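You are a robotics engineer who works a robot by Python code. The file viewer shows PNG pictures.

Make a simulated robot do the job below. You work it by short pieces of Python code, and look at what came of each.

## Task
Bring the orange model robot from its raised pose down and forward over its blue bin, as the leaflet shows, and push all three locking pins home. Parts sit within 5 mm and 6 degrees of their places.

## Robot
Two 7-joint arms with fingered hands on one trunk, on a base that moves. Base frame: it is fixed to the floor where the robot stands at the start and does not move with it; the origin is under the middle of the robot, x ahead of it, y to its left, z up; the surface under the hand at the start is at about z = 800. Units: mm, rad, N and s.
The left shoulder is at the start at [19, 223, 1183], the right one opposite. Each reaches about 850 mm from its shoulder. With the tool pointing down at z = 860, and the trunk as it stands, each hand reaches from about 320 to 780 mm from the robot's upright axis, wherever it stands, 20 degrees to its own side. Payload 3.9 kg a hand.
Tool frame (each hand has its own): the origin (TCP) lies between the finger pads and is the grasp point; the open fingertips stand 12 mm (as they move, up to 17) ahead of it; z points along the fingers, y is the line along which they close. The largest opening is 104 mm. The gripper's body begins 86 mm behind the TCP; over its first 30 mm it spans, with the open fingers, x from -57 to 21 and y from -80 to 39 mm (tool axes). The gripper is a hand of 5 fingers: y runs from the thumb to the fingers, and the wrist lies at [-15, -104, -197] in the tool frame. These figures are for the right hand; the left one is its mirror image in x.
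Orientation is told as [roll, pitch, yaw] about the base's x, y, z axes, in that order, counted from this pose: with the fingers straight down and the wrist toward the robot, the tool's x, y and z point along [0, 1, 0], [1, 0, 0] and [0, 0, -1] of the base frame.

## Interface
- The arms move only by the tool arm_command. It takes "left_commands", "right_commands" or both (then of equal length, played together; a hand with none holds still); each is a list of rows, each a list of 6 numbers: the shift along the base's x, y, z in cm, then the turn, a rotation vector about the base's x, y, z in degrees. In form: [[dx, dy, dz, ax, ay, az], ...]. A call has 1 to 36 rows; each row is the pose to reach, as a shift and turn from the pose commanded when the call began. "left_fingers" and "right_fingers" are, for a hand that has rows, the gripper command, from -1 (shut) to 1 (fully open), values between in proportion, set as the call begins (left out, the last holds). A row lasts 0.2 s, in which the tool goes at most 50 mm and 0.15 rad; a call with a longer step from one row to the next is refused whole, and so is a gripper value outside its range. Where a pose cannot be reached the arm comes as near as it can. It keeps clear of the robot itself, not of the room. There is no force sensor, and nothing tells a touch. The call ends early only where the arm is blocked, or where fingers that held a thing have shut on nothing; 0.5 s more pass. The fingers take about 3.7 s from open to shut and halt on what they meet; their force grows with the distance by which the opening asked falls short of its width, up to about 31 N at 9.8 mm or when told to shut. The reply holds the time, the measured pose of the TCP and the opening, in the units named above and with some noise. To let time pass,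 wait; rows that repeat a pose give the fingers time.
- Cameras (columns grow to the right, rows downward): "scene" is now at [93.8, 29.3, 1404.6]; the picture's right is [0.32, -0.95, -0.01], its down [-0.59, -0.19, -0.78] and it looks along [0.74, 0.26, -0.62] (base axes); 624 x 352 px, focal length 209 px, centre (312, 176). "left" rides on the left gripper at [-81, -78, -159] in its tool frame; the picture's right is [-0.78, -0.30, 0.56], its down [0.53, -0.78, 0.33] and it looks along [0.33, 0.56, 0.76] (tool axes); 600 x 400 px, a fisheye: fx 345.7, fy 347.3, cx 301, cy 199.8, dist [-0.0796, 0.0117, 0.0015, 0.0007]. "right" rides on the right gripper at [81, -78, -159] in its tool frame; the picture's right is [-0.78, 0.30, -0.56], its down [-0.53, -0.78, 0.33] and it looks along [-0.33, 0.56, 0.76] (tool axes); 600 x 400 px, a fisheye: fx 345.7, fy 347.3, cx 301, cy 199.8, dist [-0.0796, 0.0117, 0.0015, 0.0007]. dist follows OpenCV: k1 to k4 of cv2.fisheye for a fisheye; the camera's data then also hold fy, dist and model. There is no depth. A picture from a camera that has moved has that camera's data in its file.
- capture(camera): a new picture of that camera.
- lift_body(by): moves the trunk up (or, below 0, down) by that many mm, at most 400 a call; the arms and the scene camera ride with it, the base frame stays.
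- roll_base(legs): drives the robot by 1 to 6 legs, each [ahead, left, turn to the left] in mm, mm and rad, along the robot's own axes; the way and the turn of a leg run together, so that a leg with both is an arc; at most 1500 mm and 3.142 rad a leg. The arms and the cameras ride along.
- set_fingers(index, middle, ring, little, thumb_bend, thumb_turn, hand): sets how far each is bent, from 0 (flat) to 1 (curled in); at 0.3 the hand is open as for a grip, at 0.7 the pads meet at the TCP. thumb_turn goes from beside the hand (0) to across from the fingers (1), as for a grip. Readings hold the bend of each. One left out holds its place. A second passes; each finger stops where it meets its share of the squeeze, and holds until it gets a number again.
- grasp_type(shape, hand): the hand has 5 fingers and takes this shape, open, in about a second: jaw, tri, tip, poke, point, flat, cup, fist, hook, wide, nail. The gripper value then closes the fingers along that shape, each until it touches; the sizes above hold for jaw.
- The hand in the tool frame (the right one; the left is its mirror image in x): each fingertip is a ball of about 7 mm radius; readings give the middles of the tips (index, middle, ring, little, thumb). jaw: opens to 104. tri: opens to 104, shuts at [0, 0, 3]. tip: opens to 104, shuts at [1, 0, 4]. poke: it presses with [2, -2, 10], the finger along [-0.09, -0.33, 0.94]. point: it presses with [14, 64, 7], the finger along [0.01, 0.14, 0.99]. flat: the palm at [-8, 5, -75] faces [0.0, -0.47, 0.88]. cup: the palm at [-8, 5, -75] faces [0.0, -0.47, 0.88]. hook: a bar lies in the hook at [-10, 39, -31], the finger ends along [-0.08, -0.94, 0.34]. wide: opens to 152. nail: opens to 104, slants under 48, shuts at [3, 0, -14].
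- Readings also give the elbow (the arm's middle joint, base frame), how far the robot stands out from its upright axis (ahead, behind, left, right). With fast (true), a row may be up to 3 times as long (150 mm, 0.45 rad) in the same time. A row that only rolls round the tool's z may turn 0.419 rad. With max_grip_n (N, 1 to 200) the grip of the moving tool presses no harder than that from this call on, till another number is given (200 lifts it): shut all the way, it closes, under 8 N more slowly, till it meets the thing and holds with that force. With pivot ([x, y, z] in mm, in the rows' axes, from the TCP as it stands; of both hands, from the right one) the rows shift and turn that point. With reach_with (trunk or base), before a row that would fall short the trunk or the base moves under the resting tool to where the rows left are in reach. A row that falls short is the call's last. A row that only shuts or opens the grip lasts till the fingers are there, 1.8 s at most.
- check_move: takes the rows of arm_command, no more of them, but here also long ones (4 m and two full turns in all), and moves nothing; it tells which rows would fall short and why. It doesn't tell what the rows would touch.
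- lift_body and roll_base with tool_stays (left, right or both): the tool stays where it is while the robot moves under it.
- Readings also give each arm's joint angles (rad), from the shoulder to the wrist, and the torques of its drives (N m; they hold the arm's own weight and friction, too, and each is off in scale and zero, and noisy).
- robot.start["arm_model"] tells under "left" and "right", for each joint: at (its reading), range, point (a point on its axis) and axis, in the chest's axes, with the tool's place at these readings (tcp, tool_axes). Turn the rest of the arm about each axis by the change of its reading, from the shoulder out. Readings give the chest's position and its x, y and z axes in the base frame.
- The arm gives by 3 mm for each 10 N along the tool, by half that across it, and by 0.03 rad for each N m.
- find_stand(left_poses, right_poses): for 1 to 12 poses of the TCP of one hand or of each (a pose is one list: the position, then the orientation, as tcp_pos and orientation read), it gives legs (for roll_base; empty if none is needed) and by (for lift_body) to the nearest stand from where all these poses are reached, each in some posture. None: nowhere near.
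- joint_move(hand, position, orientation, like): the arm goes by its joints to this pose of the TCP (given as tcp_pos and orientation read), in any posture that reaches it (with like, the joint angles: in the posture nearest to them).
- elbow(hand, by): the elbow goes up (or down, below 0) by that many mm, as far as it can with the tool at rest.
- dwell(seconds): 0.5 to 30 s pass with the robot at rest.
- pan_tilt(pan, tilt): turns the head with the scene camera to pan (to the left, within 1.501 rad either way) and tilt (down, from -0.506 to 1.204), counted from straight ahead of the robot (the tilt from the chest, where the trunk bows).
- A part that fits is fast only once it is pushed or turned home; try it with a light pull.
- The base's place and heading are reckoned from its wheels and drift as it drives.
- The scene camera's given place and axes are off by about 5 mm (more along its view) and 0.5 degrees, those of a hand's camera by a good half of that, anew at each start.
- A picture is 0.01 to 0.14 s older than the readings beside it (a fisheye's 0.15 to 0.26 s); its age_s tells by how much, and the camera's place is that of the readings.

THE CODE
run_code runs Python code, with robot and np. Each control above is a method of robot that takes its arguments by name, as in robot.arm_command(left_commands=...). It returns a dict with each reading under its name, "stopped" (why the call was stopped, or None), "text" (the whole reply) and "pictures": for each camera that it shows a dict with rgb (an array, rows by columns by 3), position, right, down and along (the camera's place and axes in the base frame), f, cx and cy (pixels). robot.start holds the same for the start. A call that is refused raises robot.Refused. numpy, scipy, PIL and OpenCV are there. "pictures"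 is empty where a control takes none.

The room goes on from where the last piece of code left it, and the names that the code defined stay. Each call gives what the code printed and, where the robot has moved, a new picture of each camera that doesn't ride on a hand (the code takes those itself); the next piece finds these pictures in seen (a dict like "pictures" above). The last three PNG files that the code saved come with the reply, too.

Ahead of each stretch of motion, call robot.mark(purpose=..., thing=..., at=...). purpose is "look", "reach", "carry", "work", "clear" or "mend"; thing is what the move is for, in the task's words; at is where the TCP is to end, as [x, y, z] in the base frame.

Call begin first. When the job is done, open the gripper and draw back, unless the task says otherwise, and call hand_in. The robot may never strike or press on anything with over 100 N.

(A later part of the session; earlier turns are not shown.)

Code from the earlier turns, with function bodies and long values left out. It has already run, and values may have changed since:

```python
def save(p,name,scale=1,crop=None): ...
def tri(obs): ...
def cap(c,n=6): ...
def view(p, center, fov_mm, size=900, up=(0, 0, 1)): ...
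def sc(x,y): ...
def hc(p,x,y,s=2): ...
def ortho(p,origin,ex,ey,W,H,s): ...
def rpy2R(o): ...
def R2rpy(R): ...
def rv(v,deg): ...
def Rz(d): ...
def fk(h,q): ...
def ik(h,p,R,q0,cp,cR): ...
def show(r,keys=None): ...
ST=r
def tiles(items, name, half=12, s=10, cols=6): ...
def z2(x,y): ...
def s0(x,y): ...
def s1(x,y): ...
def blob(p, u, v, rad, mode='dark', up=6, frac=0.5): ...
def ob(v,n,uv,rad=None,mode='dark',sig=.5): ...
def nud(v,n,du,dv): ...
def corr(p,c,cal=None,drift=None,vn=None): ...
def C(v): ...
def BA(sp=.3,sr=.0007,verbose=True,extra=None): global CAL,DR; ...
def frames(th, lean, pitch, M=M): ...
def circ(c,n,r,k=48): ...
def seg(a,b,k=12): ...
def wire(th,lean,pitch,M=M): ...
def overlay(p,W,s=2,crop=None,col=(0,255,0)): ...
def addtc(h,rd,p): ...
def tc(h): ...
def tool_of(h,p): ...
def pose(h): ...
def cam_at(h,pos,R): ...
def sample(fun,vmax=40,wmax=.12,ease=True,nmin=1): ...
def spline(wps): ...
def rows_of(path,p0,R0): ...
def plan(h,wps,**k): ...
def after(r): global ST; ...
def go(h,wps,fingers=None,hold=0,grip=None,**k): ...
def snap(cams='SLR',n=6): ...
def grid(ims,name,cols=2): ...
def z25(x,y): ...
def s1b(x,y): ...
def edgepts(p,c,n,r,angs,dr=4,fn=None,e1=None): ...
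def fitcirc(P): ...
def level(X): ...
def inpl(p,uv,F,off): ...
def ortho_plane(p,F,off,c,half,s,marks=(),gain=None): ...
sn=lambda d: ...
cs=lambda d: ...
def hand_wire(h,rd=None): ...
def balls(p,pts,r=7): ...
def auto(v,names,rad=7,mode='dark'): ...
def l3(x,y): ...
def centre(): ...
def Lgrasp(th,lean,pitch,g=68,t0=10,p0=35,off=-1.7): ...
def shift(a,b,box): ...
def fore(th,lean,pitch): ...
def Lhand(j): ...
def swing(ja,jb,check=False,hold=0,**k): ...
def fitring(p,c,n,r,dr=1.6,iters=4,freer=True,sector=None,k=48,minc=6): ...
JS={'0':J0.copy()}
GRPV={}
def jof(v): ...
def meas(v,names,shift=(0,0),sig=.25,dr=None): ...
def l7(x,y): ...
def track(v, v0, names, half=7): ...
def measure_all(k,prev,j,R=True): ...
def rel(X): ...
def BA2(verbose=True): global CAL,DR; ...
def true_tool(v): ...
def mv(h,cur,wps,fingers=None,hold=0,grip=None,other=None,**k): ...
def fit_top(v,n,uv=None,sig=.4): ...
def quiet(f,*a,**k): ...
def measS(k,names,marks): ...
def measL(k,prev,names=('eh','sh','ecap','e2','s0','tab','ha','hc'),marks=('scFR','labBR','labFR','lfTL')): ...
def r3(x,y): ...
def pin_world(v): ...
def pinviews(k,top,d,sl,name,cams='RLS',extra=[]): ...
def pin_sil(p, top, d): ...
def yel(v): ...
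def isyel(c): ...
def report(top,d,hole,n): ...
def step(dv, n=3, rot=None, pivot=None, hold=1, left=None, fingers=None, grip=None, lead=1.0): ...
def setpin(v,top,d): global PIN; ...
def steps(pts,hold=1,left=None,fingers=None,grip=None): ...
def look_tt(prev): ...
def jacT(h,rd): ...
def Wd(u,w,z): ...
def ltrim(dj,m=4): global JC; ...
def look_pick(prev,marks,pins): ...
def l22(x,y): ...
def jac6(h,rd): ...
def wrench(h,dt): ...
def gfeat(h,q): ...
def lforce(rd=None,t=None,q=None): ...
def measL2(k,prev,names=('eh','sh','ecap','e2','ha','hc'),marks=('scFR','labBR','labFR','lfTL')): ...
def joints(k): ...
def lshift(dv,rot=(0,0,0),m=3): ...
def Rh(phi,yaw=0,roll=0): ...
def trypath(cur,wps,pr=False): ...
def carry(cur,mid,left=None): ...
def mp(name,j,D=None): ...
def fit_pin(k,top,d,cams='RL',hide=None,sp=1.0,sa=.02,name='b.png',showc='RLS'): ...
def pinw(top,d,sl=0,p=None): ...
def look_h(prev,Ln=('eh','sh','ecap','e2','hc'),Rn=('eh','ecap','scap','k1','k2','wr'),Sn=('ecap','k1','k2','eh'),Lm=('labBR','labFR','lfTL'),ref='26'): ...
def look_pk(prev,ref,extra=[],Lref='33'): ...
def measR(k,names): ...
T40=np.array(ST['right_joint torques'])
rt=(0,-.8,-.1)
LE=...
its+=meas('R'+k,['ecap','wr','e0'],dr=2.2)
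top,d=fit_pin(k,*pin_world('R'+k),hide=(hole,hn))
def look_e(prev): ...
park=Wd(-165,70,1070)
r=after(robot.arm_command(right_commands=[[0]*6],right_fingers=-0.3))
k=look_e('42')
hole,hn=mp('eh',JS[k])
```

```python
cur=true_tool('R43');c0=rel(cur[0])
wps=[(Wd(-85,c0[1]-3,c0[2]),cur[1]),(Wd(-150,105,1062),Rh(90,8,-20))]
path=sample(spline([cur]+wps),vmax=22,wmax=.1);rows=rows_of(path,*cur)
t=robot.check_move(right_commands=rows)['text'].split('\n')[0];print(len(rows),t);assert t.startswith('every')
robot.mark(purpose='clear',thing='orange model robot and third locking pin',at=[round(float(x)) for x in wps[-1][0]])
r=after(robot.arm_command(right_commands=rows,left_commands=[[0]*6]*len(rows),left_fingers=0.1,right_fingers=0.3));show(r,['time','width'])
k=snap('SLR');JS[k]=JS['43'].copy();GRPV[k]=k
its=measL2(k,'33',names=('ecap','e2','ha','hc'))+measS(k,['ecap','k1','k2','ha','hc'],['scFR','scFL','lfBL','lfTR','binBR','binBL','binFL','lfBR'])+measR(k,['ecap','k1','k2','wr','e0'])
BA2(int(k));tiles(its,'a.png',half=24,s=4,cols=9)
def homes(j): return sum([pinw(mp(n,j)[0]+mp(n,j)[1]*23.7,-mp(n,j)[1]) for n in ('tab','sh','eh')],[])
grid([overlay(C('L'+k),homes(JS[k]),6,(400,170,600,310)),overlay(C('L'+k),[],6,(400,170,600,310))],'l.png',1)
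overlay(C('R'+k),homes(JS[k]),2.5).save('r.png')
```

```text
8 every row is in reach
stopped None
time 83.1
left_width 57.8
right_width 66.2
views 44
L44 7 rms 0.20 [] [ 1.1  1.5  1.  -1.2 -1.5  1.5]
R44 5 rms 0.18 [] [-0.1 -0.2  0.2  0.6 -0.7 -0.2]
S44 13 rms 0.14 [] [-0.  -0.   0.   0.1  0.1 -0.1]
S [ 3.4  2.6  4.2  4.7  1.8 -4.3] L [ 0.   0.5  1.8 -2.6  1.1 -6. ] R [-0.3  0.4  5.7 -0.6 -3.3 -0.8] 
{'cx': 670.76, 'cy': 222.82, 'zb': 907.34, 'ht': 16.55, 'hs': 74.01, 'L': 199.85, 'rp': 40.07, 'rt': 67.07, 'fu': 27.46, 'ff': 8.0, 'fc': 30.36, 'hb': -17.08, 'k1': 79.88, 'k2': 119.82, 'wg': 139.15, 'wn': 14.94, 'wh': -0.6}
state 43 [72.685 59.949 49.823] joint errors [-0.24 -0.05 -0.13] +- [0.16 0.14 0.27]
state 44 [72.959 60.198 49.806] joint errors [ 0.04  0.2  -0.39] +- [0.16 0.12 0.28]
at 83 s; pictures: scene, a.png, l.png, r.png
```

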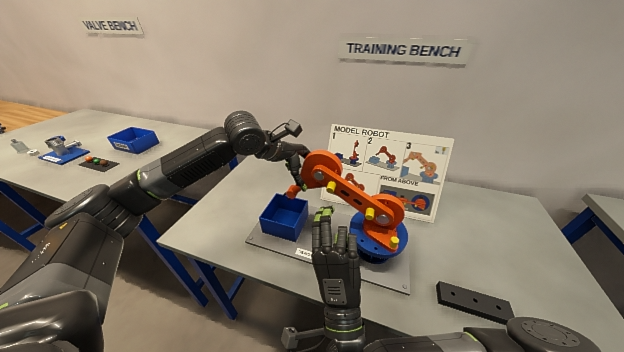

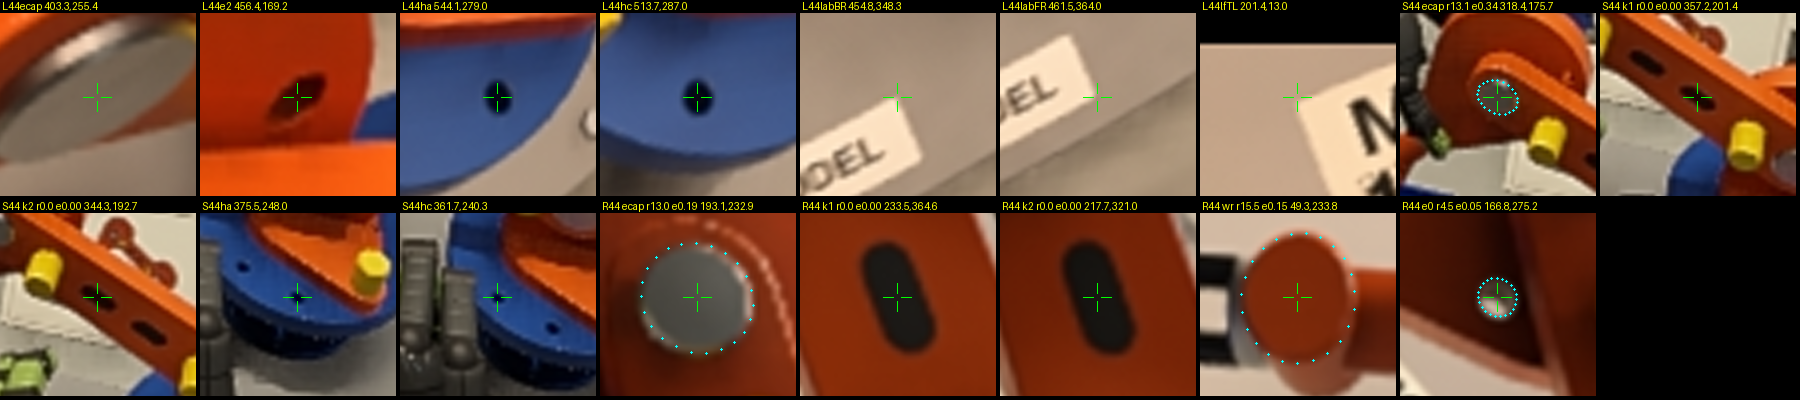

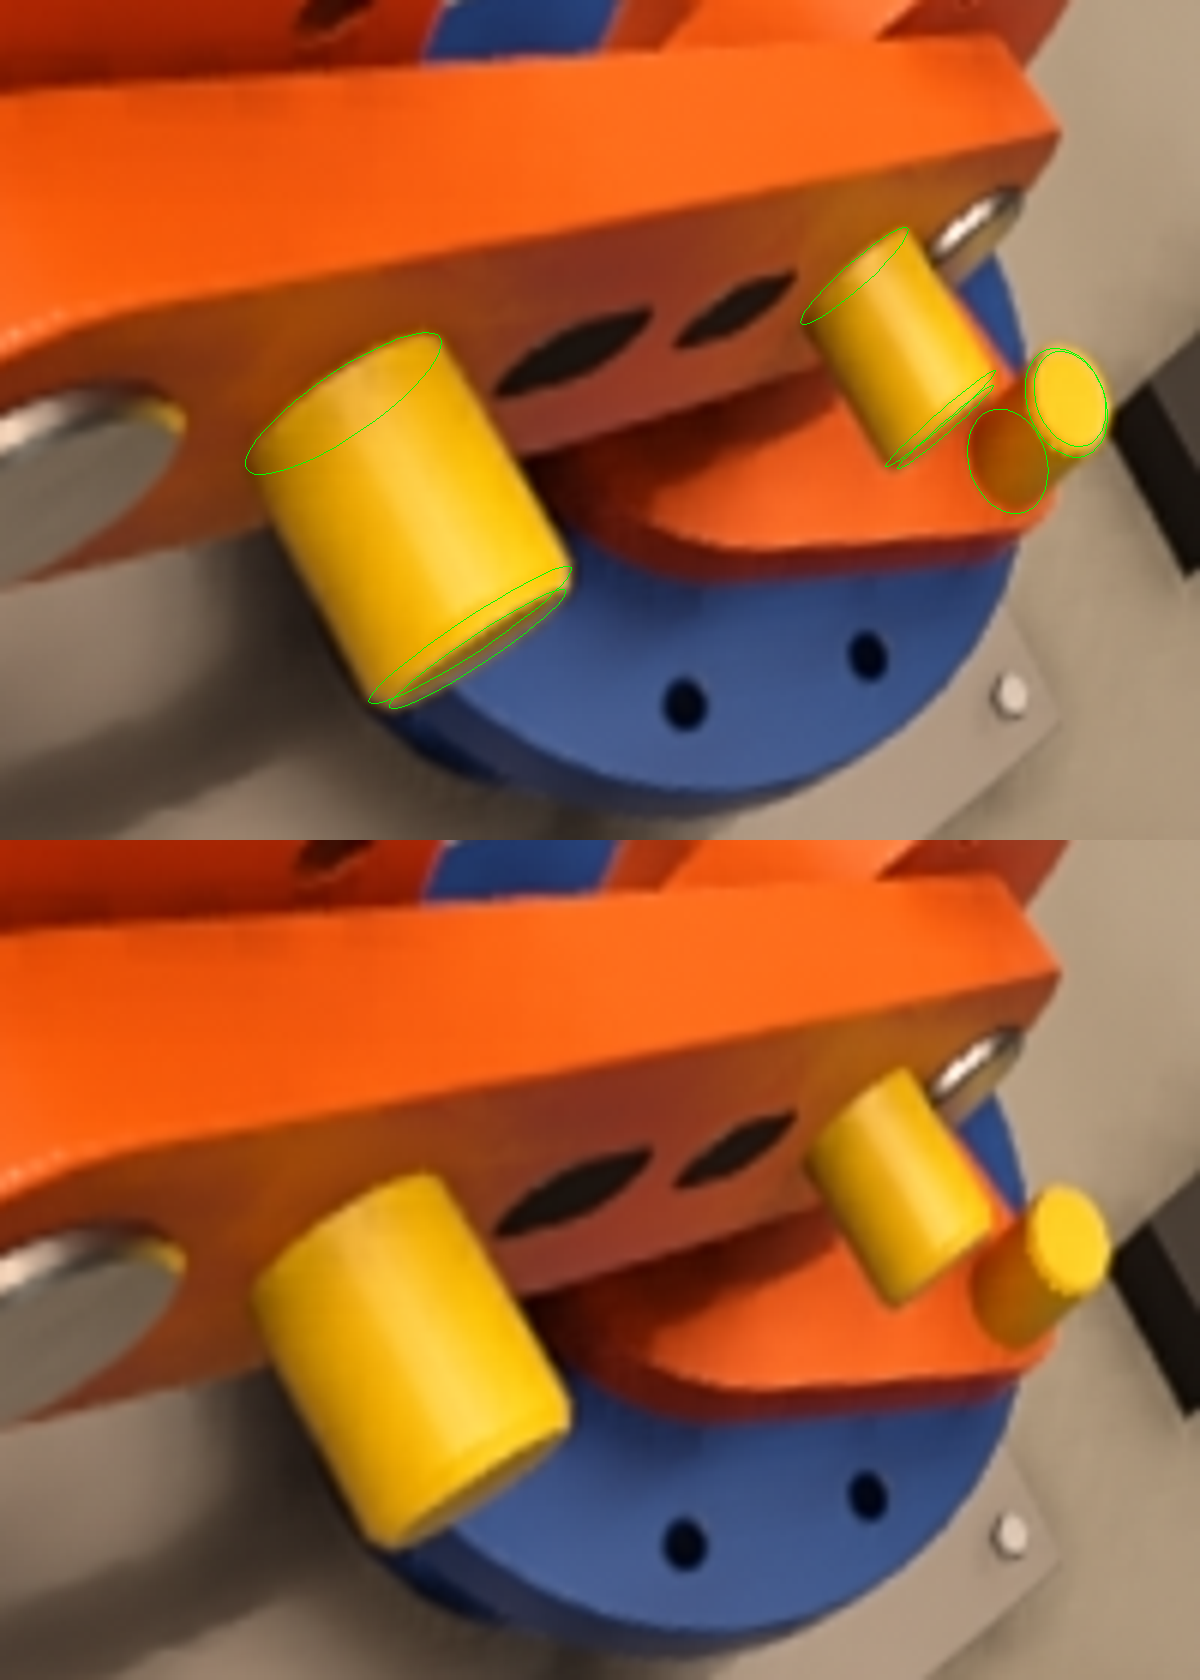

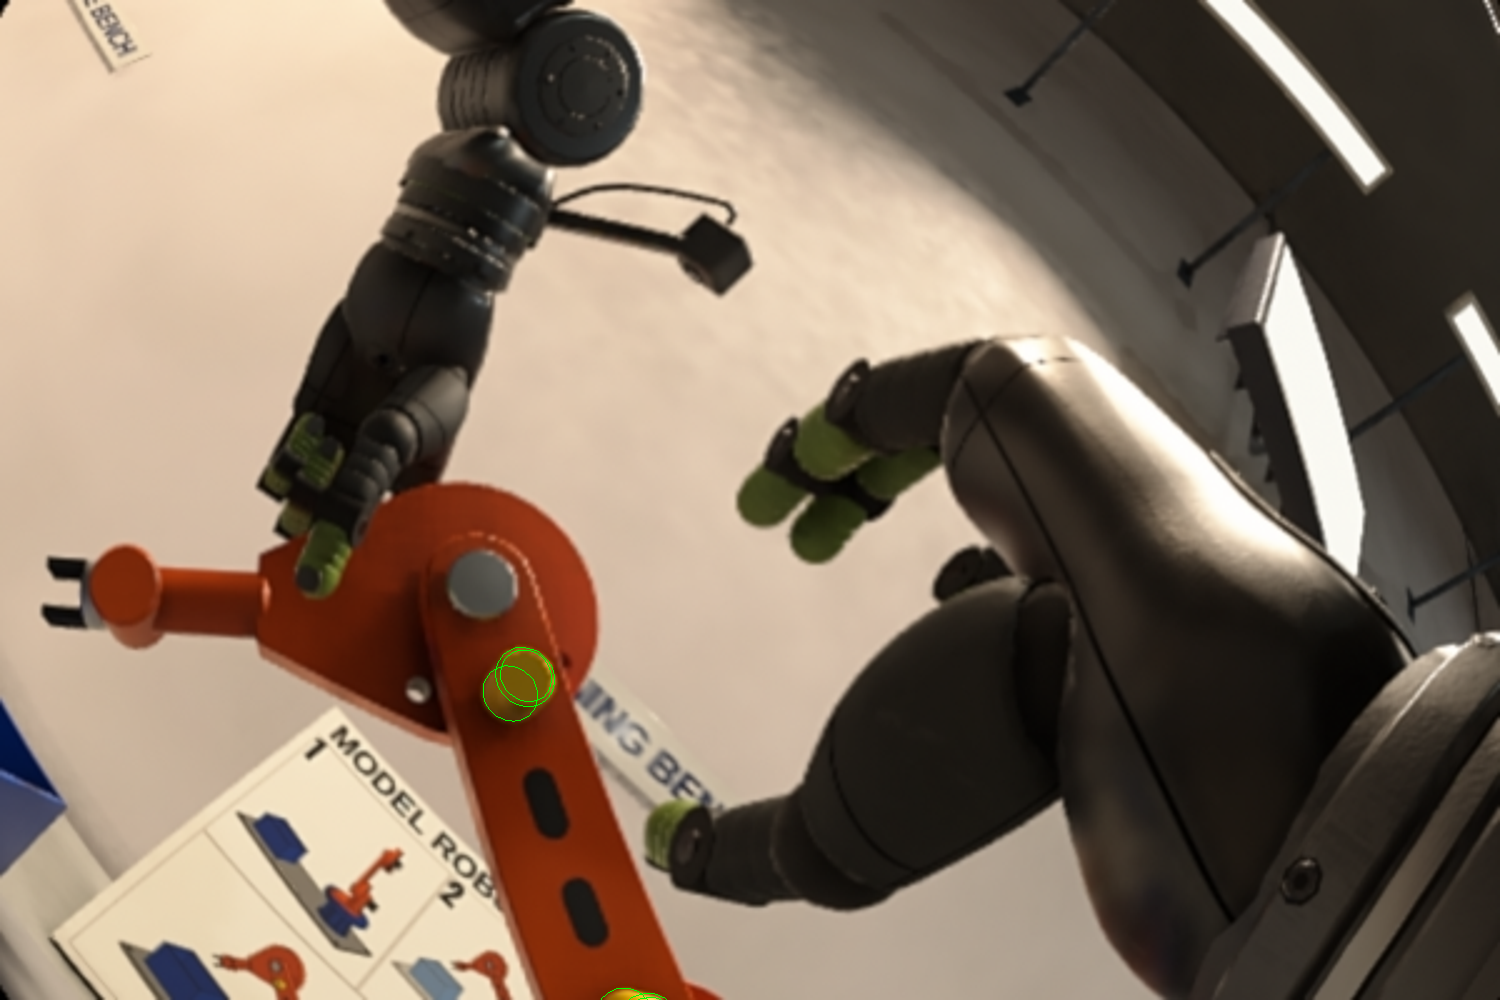

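```python
p,R=pose('left'); print(p,rel(p)); print(R)
pr,Rr=pose('right'); print(pr,rel(pr)); print(Rr)
wps=[(p-95*R[:,2],R),(Wd(-60,350,1170),R)]
print(rel(wps[0][0]), wps[1][0])
rows,path=plan('left',wps)
print(np.round(rows,1))
r=robot.check_move(left_commands=rows if isinstance(rows,list) else np.asarray(rows).tolist())
print(r['text'])
k=snap('SLR'); print(k)
save(C('S'+k),'s.png',2,None) if True else None
save(C('L'+k),'l.png',2,None)
save(C('R'+k),'r.png',2,None)
```

```text
[ 734.827  424.438 1034.061] [   1.713  211.548 1034.061]
[[ 0.289  0.947 -0.136]
 [ 0.86  -0.32  -0.397]
 [-0.42  -0.002 -0.908]]
[ 557.076  368.357 1061.31 ] [-151.569  105.506 1061.31 ]
[[ 0.149  0.051  0.988]
 [ 0.927  0.34  -0.158]
 [-0.344  0.939  0.004]]
[   2.949  251.401 1120.288] [ 716.724  574.936 1170.   ]
[[ 0.3  0.2  1.2 -0.   0.   0. ]
 [ 0.8  1.   3.8 -0.   0.   0. ]
 [ 1.2  2.6  7.1 -0.   0.   0. ]
 [ 1.2  5.   9.8 -0.   0.   0. ]
 [ 0.6  8.1 11.7 -0.   0.   0. ]
 [-0.4 11.3 12.9 -0.   0.   0. ]
 [-1.3 13.9 13.5 -0.   0.   0. ]
 [-1.8 15.  13.6 -0.   0.   0. ]]
every row is in reach
left fingertips at the last pose, as now bent (base frame): [[749.0, 554.0, 1172.0], [755.0, 569.0, 1164.0], [727.0, 620.0, 1211.0], [730.0, 633.0, 1213.0], [684.0, 585.0, 1169.0]]
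views 45
45
at 83 s; pictures: scene, s.png, l.png, r.png
```

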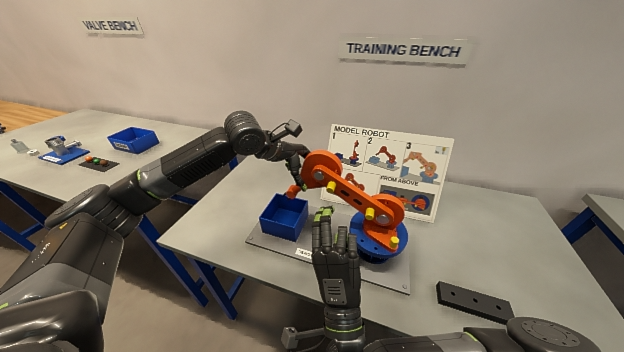

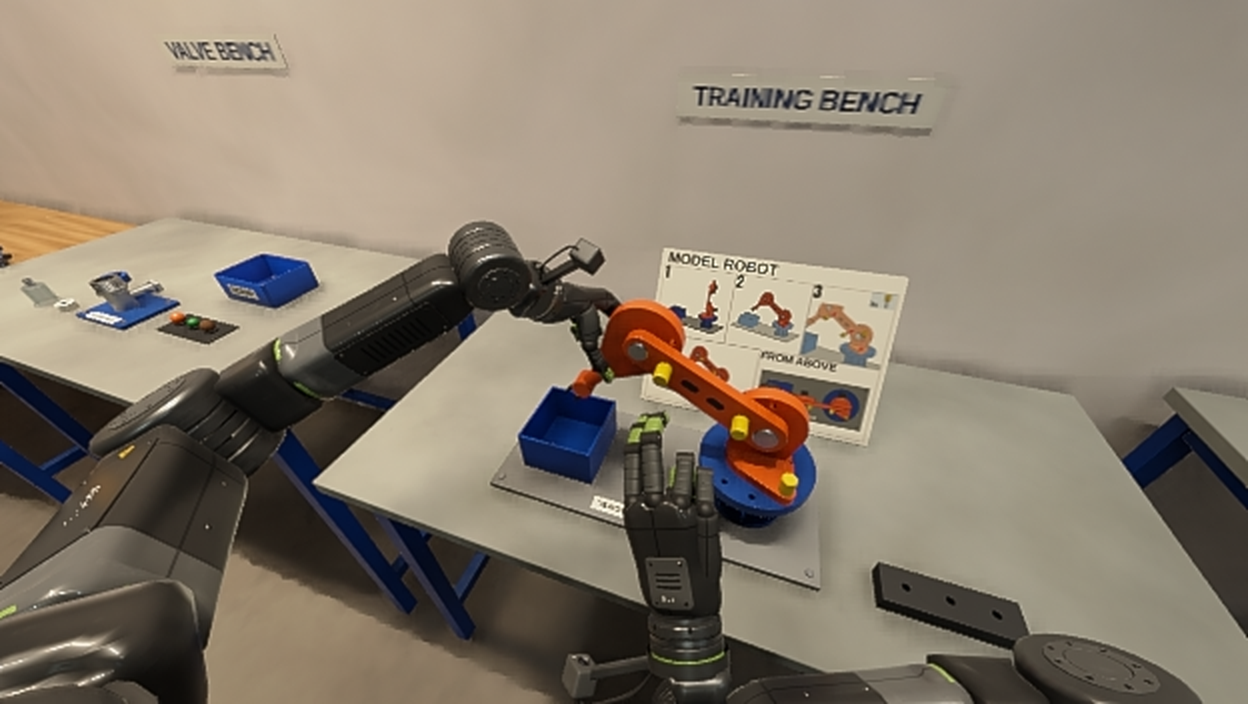

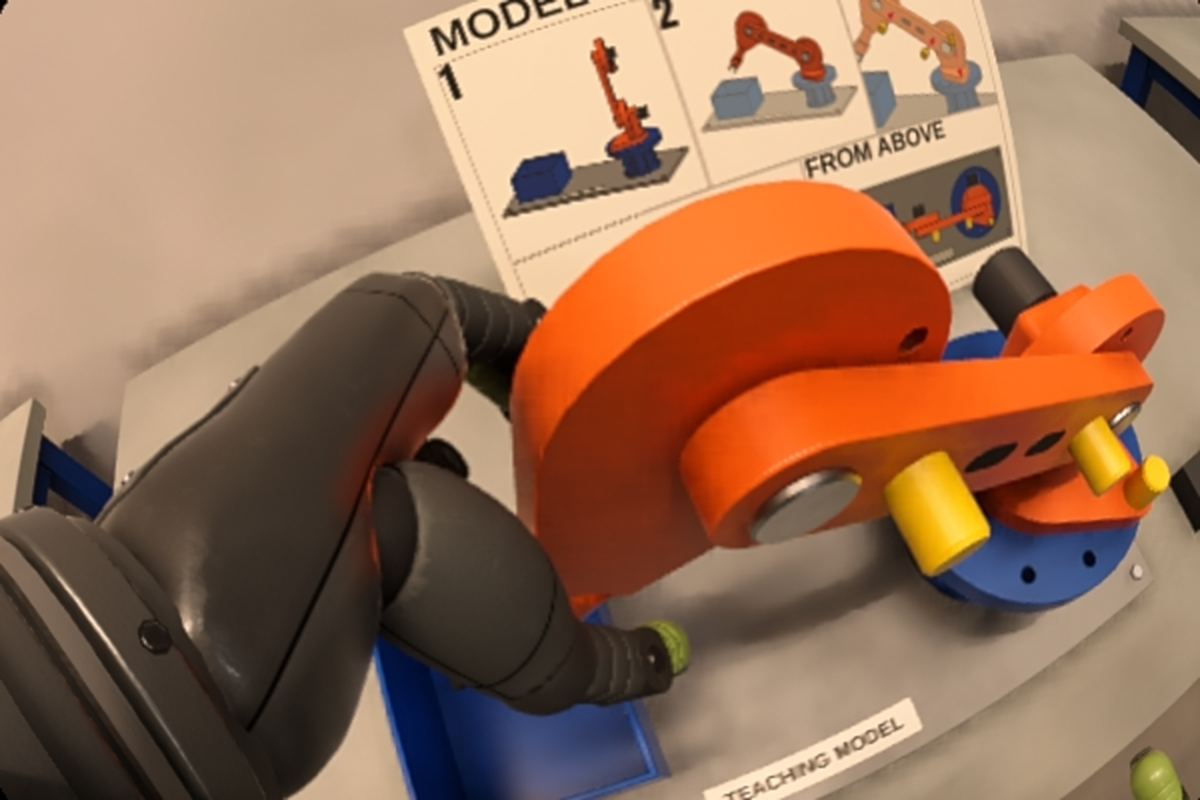

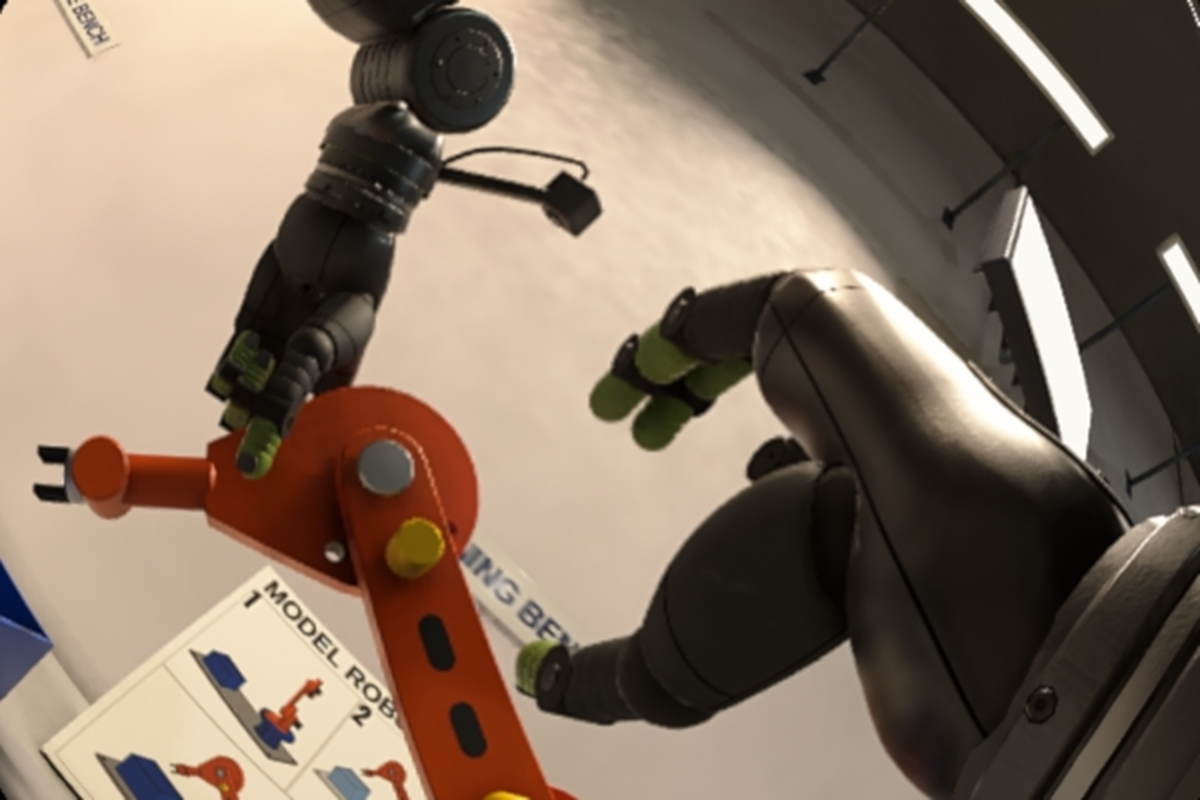

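```python
p,R=pose('left'); pr,Rr=pose('right')
endL=Wd(-40,320,1160)
rowsL,pathL=plan('left',[(p-45*R[:,2],R),(p-90*R[:,2],R),(endL,R)])
n=len(rowsL)
endR=Wd(-195,80,1065)
s=np.linspace(0,1,n+1)[1:]; s=s*s*(3-2*s)
rowsR=[list((endR-pr)*a/10)+[0,0,0] for a in s]
rowsL=np.asarray(rowsL).tolist(); rowsR=np.asarray(rowsR,float).tolist()
c=robot.check_move(left_commands=rowsL,right_commands=rowsR); print(c['text'])
print(np.round([rel(q[0]) for q in pathL]))
robot.mark(purpose='clear',thing='orange model robot',at=[float(x) for x in endL])
if 'every row is in reach' in c['text']:
    r=after(robot.arm_command(left_commands=rowsL,right_commands=rowsR,left_fingers=1,right_fingers=1))
else:
    r=after(robot.arm_command(left_commands=rowsL,right_commands=[[0.0]*6]*n,left_fingers=1,right_fingers=1))
print(r['stopped'],r['time'],r['left_width'],r['right_width'])
print(rel(pose('left')[0]),rel(pose('right')[0]))
k=snap('SLR')
overlay(C('S'+k),homes(JS['44']),7,(280,140,450,290)).save('s.png')
save(C('L'+k),'l.png',2,None)
save(C('R'+k),'r.png',2,None)
```

```text
every row is in reach
left fingertips at the last pose, as now bent (base frame): [[759.0, 519.0, 1162.0], [765.0, 535.0, 1154.0], [737.0, 586.0, 1201.0], [740.0, 598.0, 1203.0], [695.0, 550.0, 1159.0]]
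right fingertips at the last pose, as now bent (base frame): [[516.0, 377.0, 1100.0], [514.0, 362.0, 1106.0], [451.0, 340.0, 1067.0], [442.0, 329.0, 1070.0], [510.0, 342.0, 1025.0]]
[[   2.  217. 1045.]
 [   2.  228. 1070.]
 [   4.  242. 1103.]
 [  -3.  263. 1131.]
 [ -18.  289. 1149.]
 [ -32.  310. 1158.]
 [ -40.  320. 1160.]]
None 85.1 103.3 100.6
[ -40.423  319.117 1162.636] [-192.466   80.427 1065.73 ]
views 46
at 85 s; pictures: scene, s.png, l.png, r.png
```

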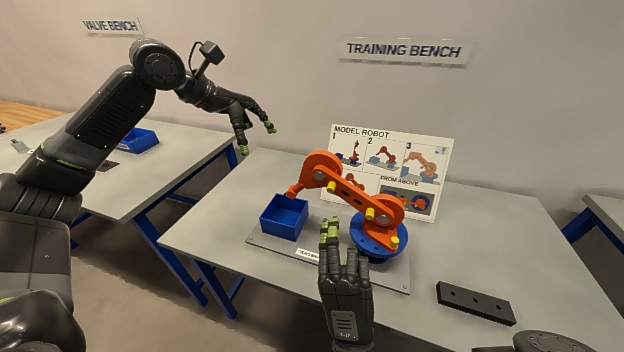

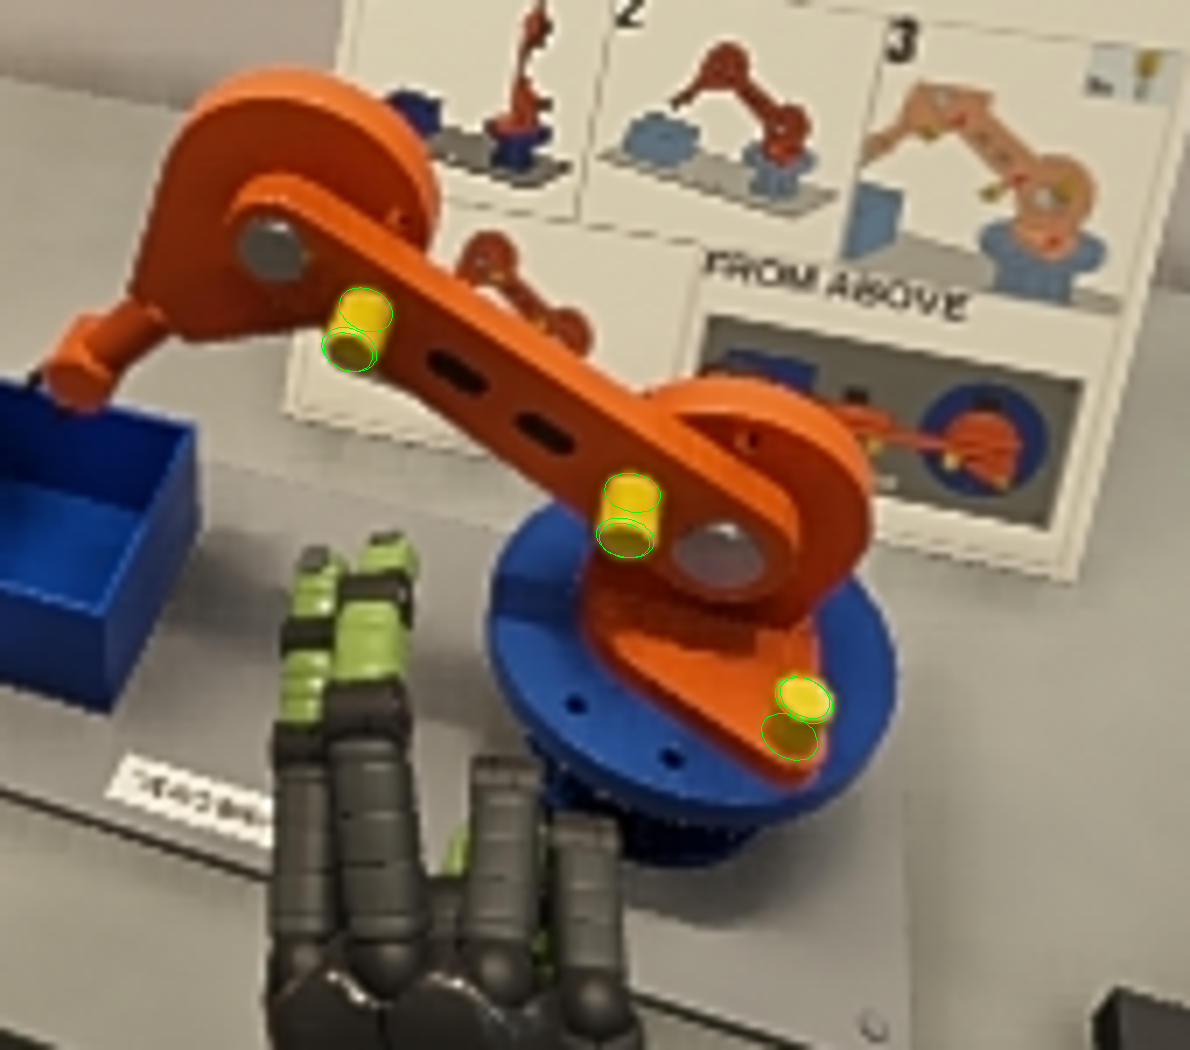

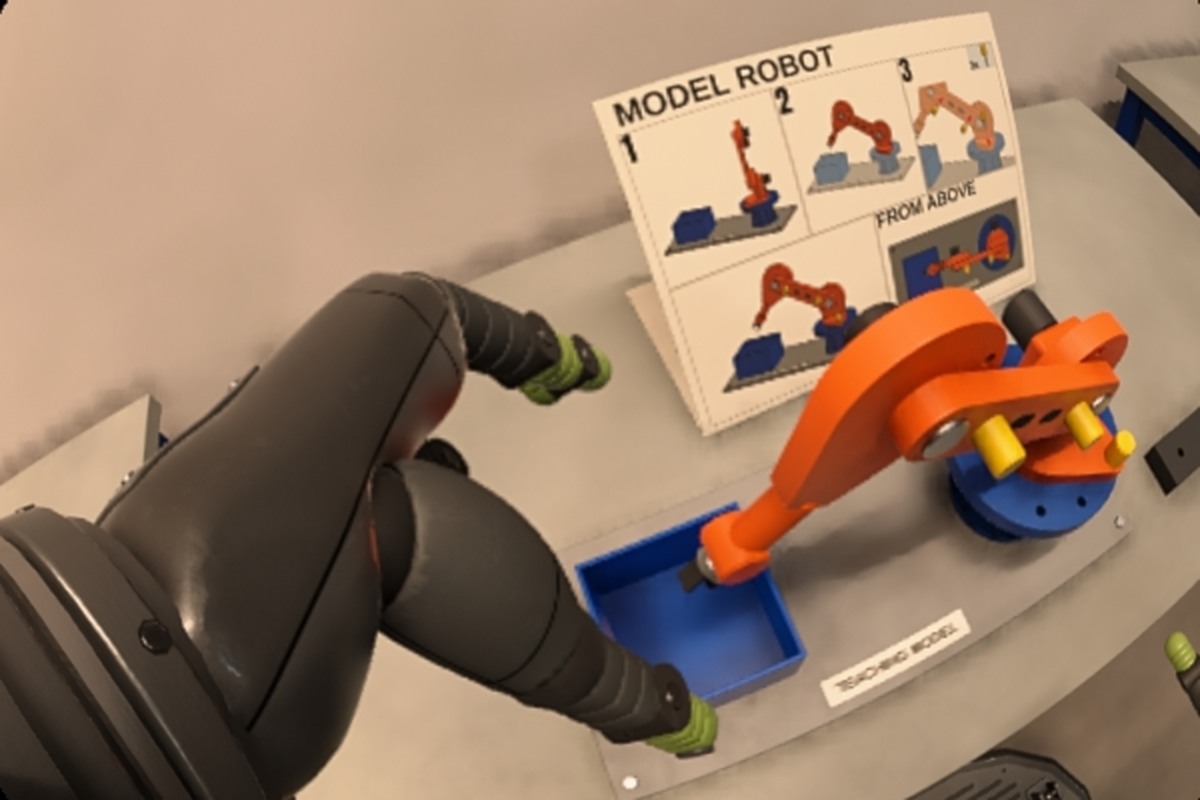

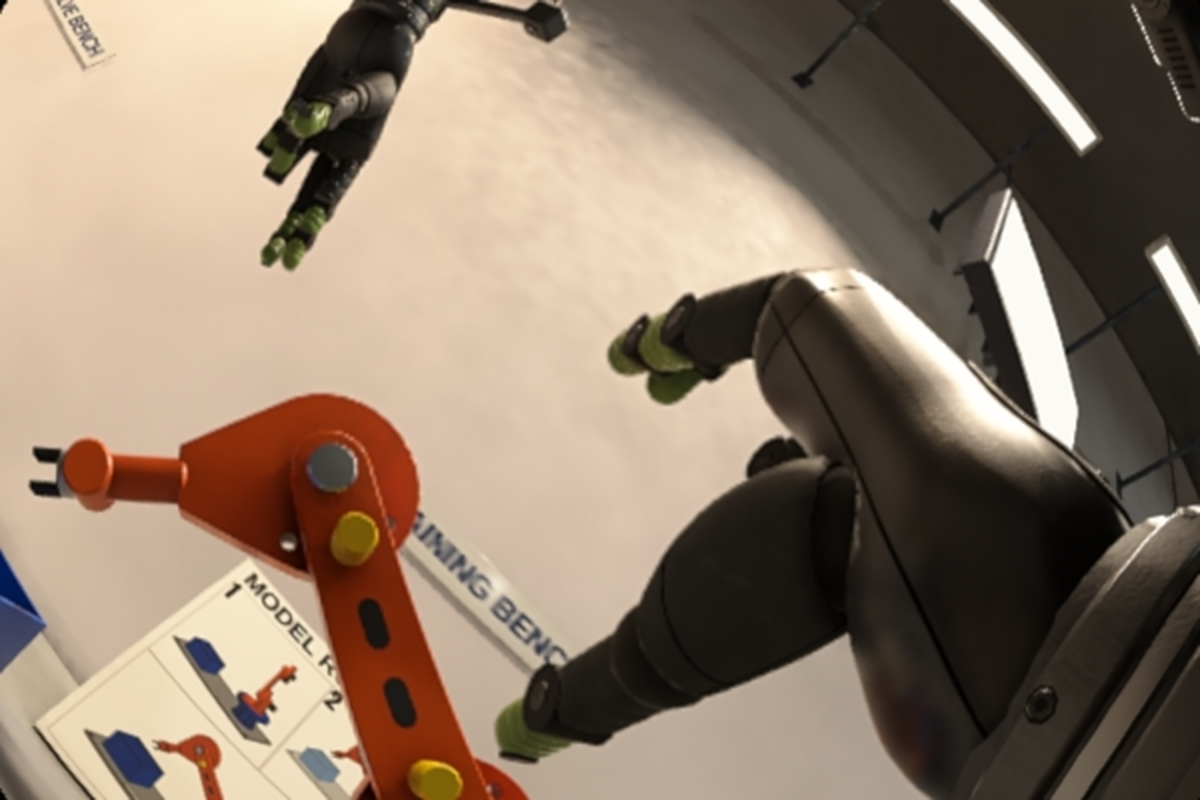

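```python
import time
a=C('S46')['rgb'].astype(float)
time.sleep(3)
k=snap('SL')
b=C('S'+k)['rgb'].astype(float)
def cen(im,box):
    x0,y0,x1,y1=box; q=im[y0:y1,x0:x1]
    m=(q[...,1]>0.7*q[...,0])&(q[...,2]<0.45*q[...,1])&(q[...,0]>70)
    yy,xx=np.nonzero(m); return round(xx.mean()+x0,2),round(yy.mean()+y0,2),int(m.sum())
for box in [(322,178,340,197),(361,204,379,223),(385,233,403,252)]:
    print(cen(a,box),cen(b,box))
save(C('L'+k),'l.png',5,(290,0,580,230))
overlay(C('S'+k),homes(JS['44']),6,(245,115,460,300)).save('s.png')
```

```text
views 47
(np.float64(330.8), np.float64(186.46), 82) (np.float64(330.8), np.float64(186.46), 82)
(np.float64(369.49), np.float64(213.2), 85) (np.float64(369.49), np.float64(213.2), 85)
(np.float64(394.08), np.float64(240.86), 49) (np.float64(394.08), np.float64(240.86), 49)
at 85 s; pictures: l.png, s.png
```

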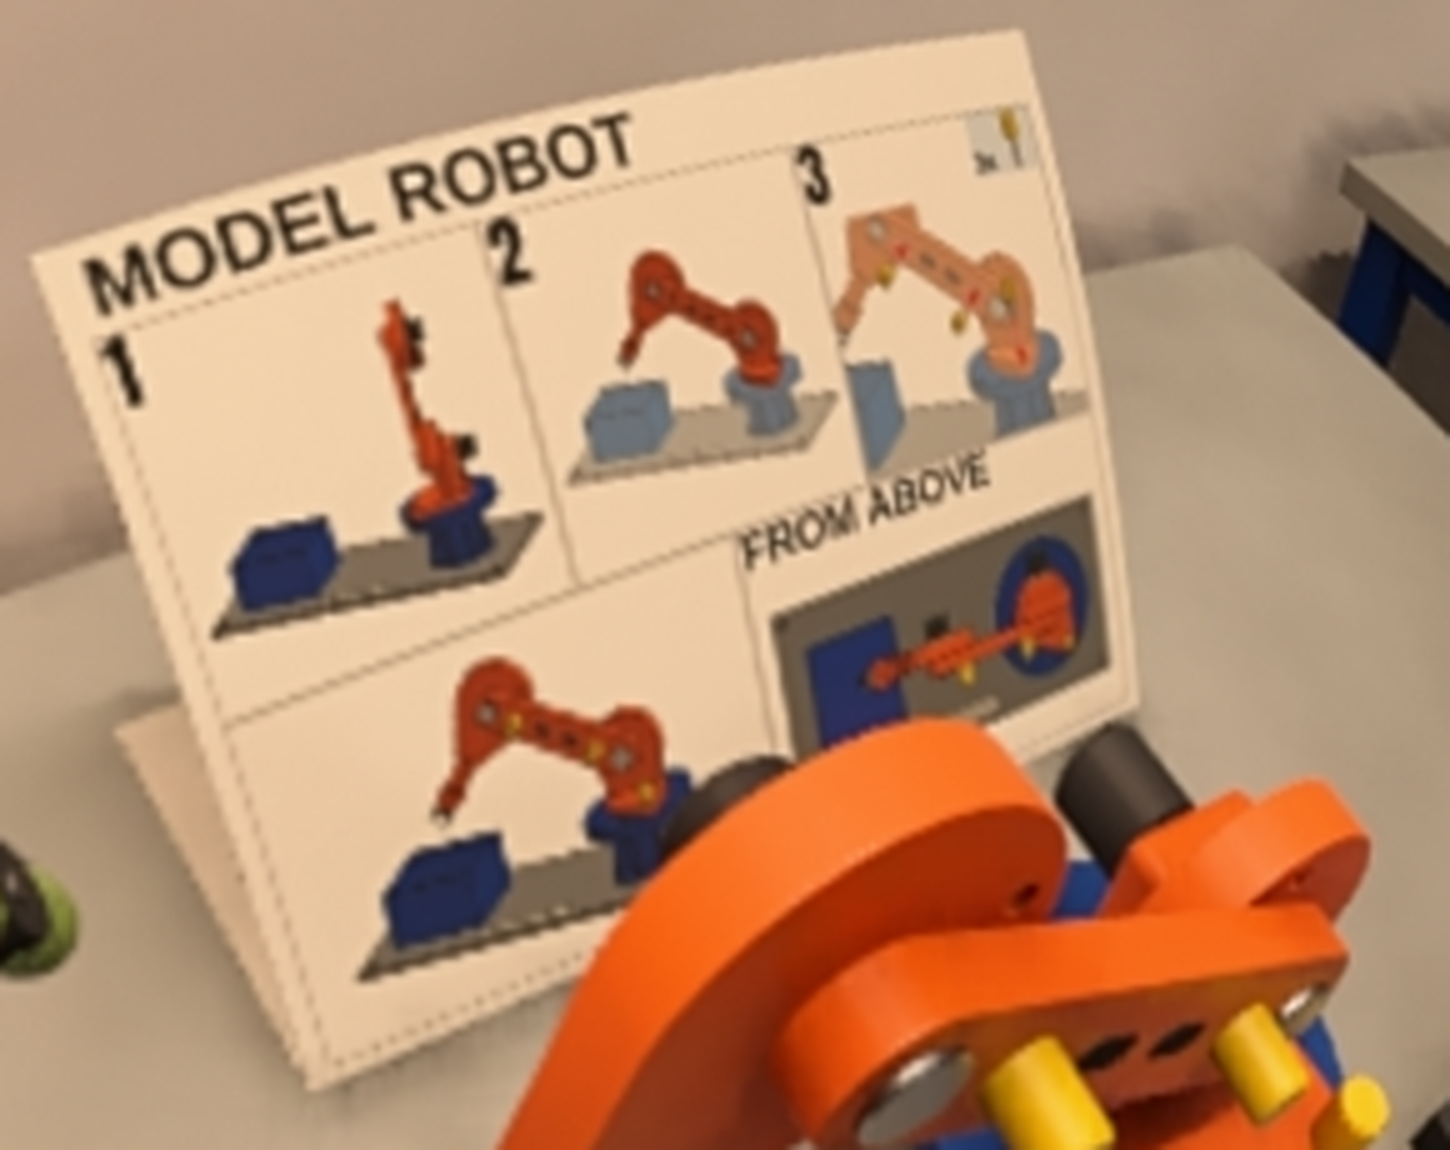

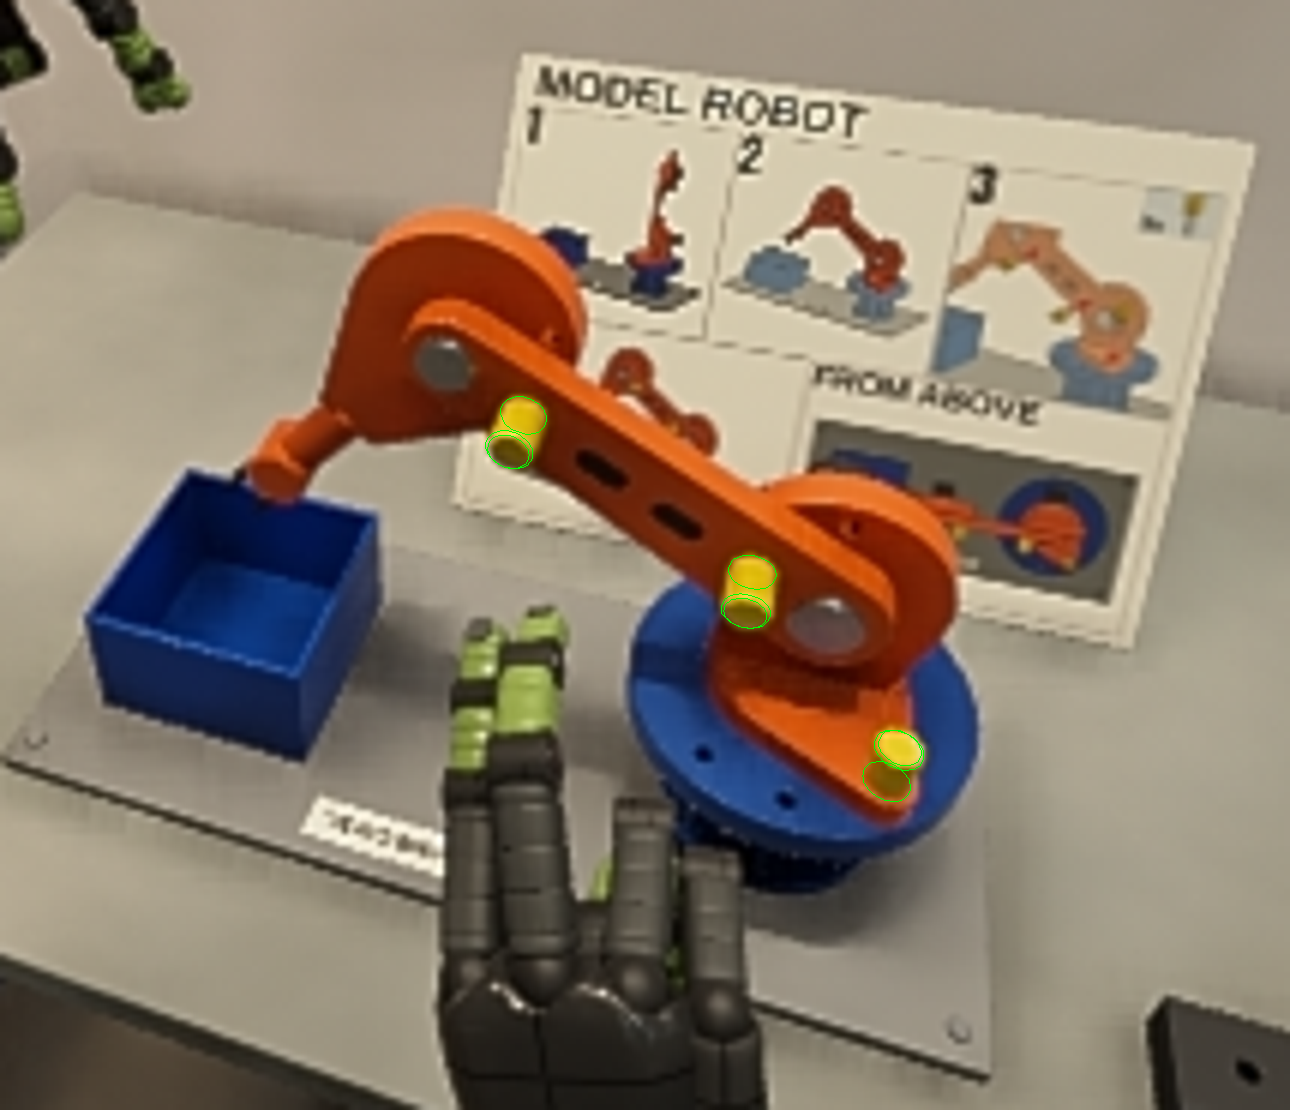

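Request:
hand_in()

```text
Handed in.
```

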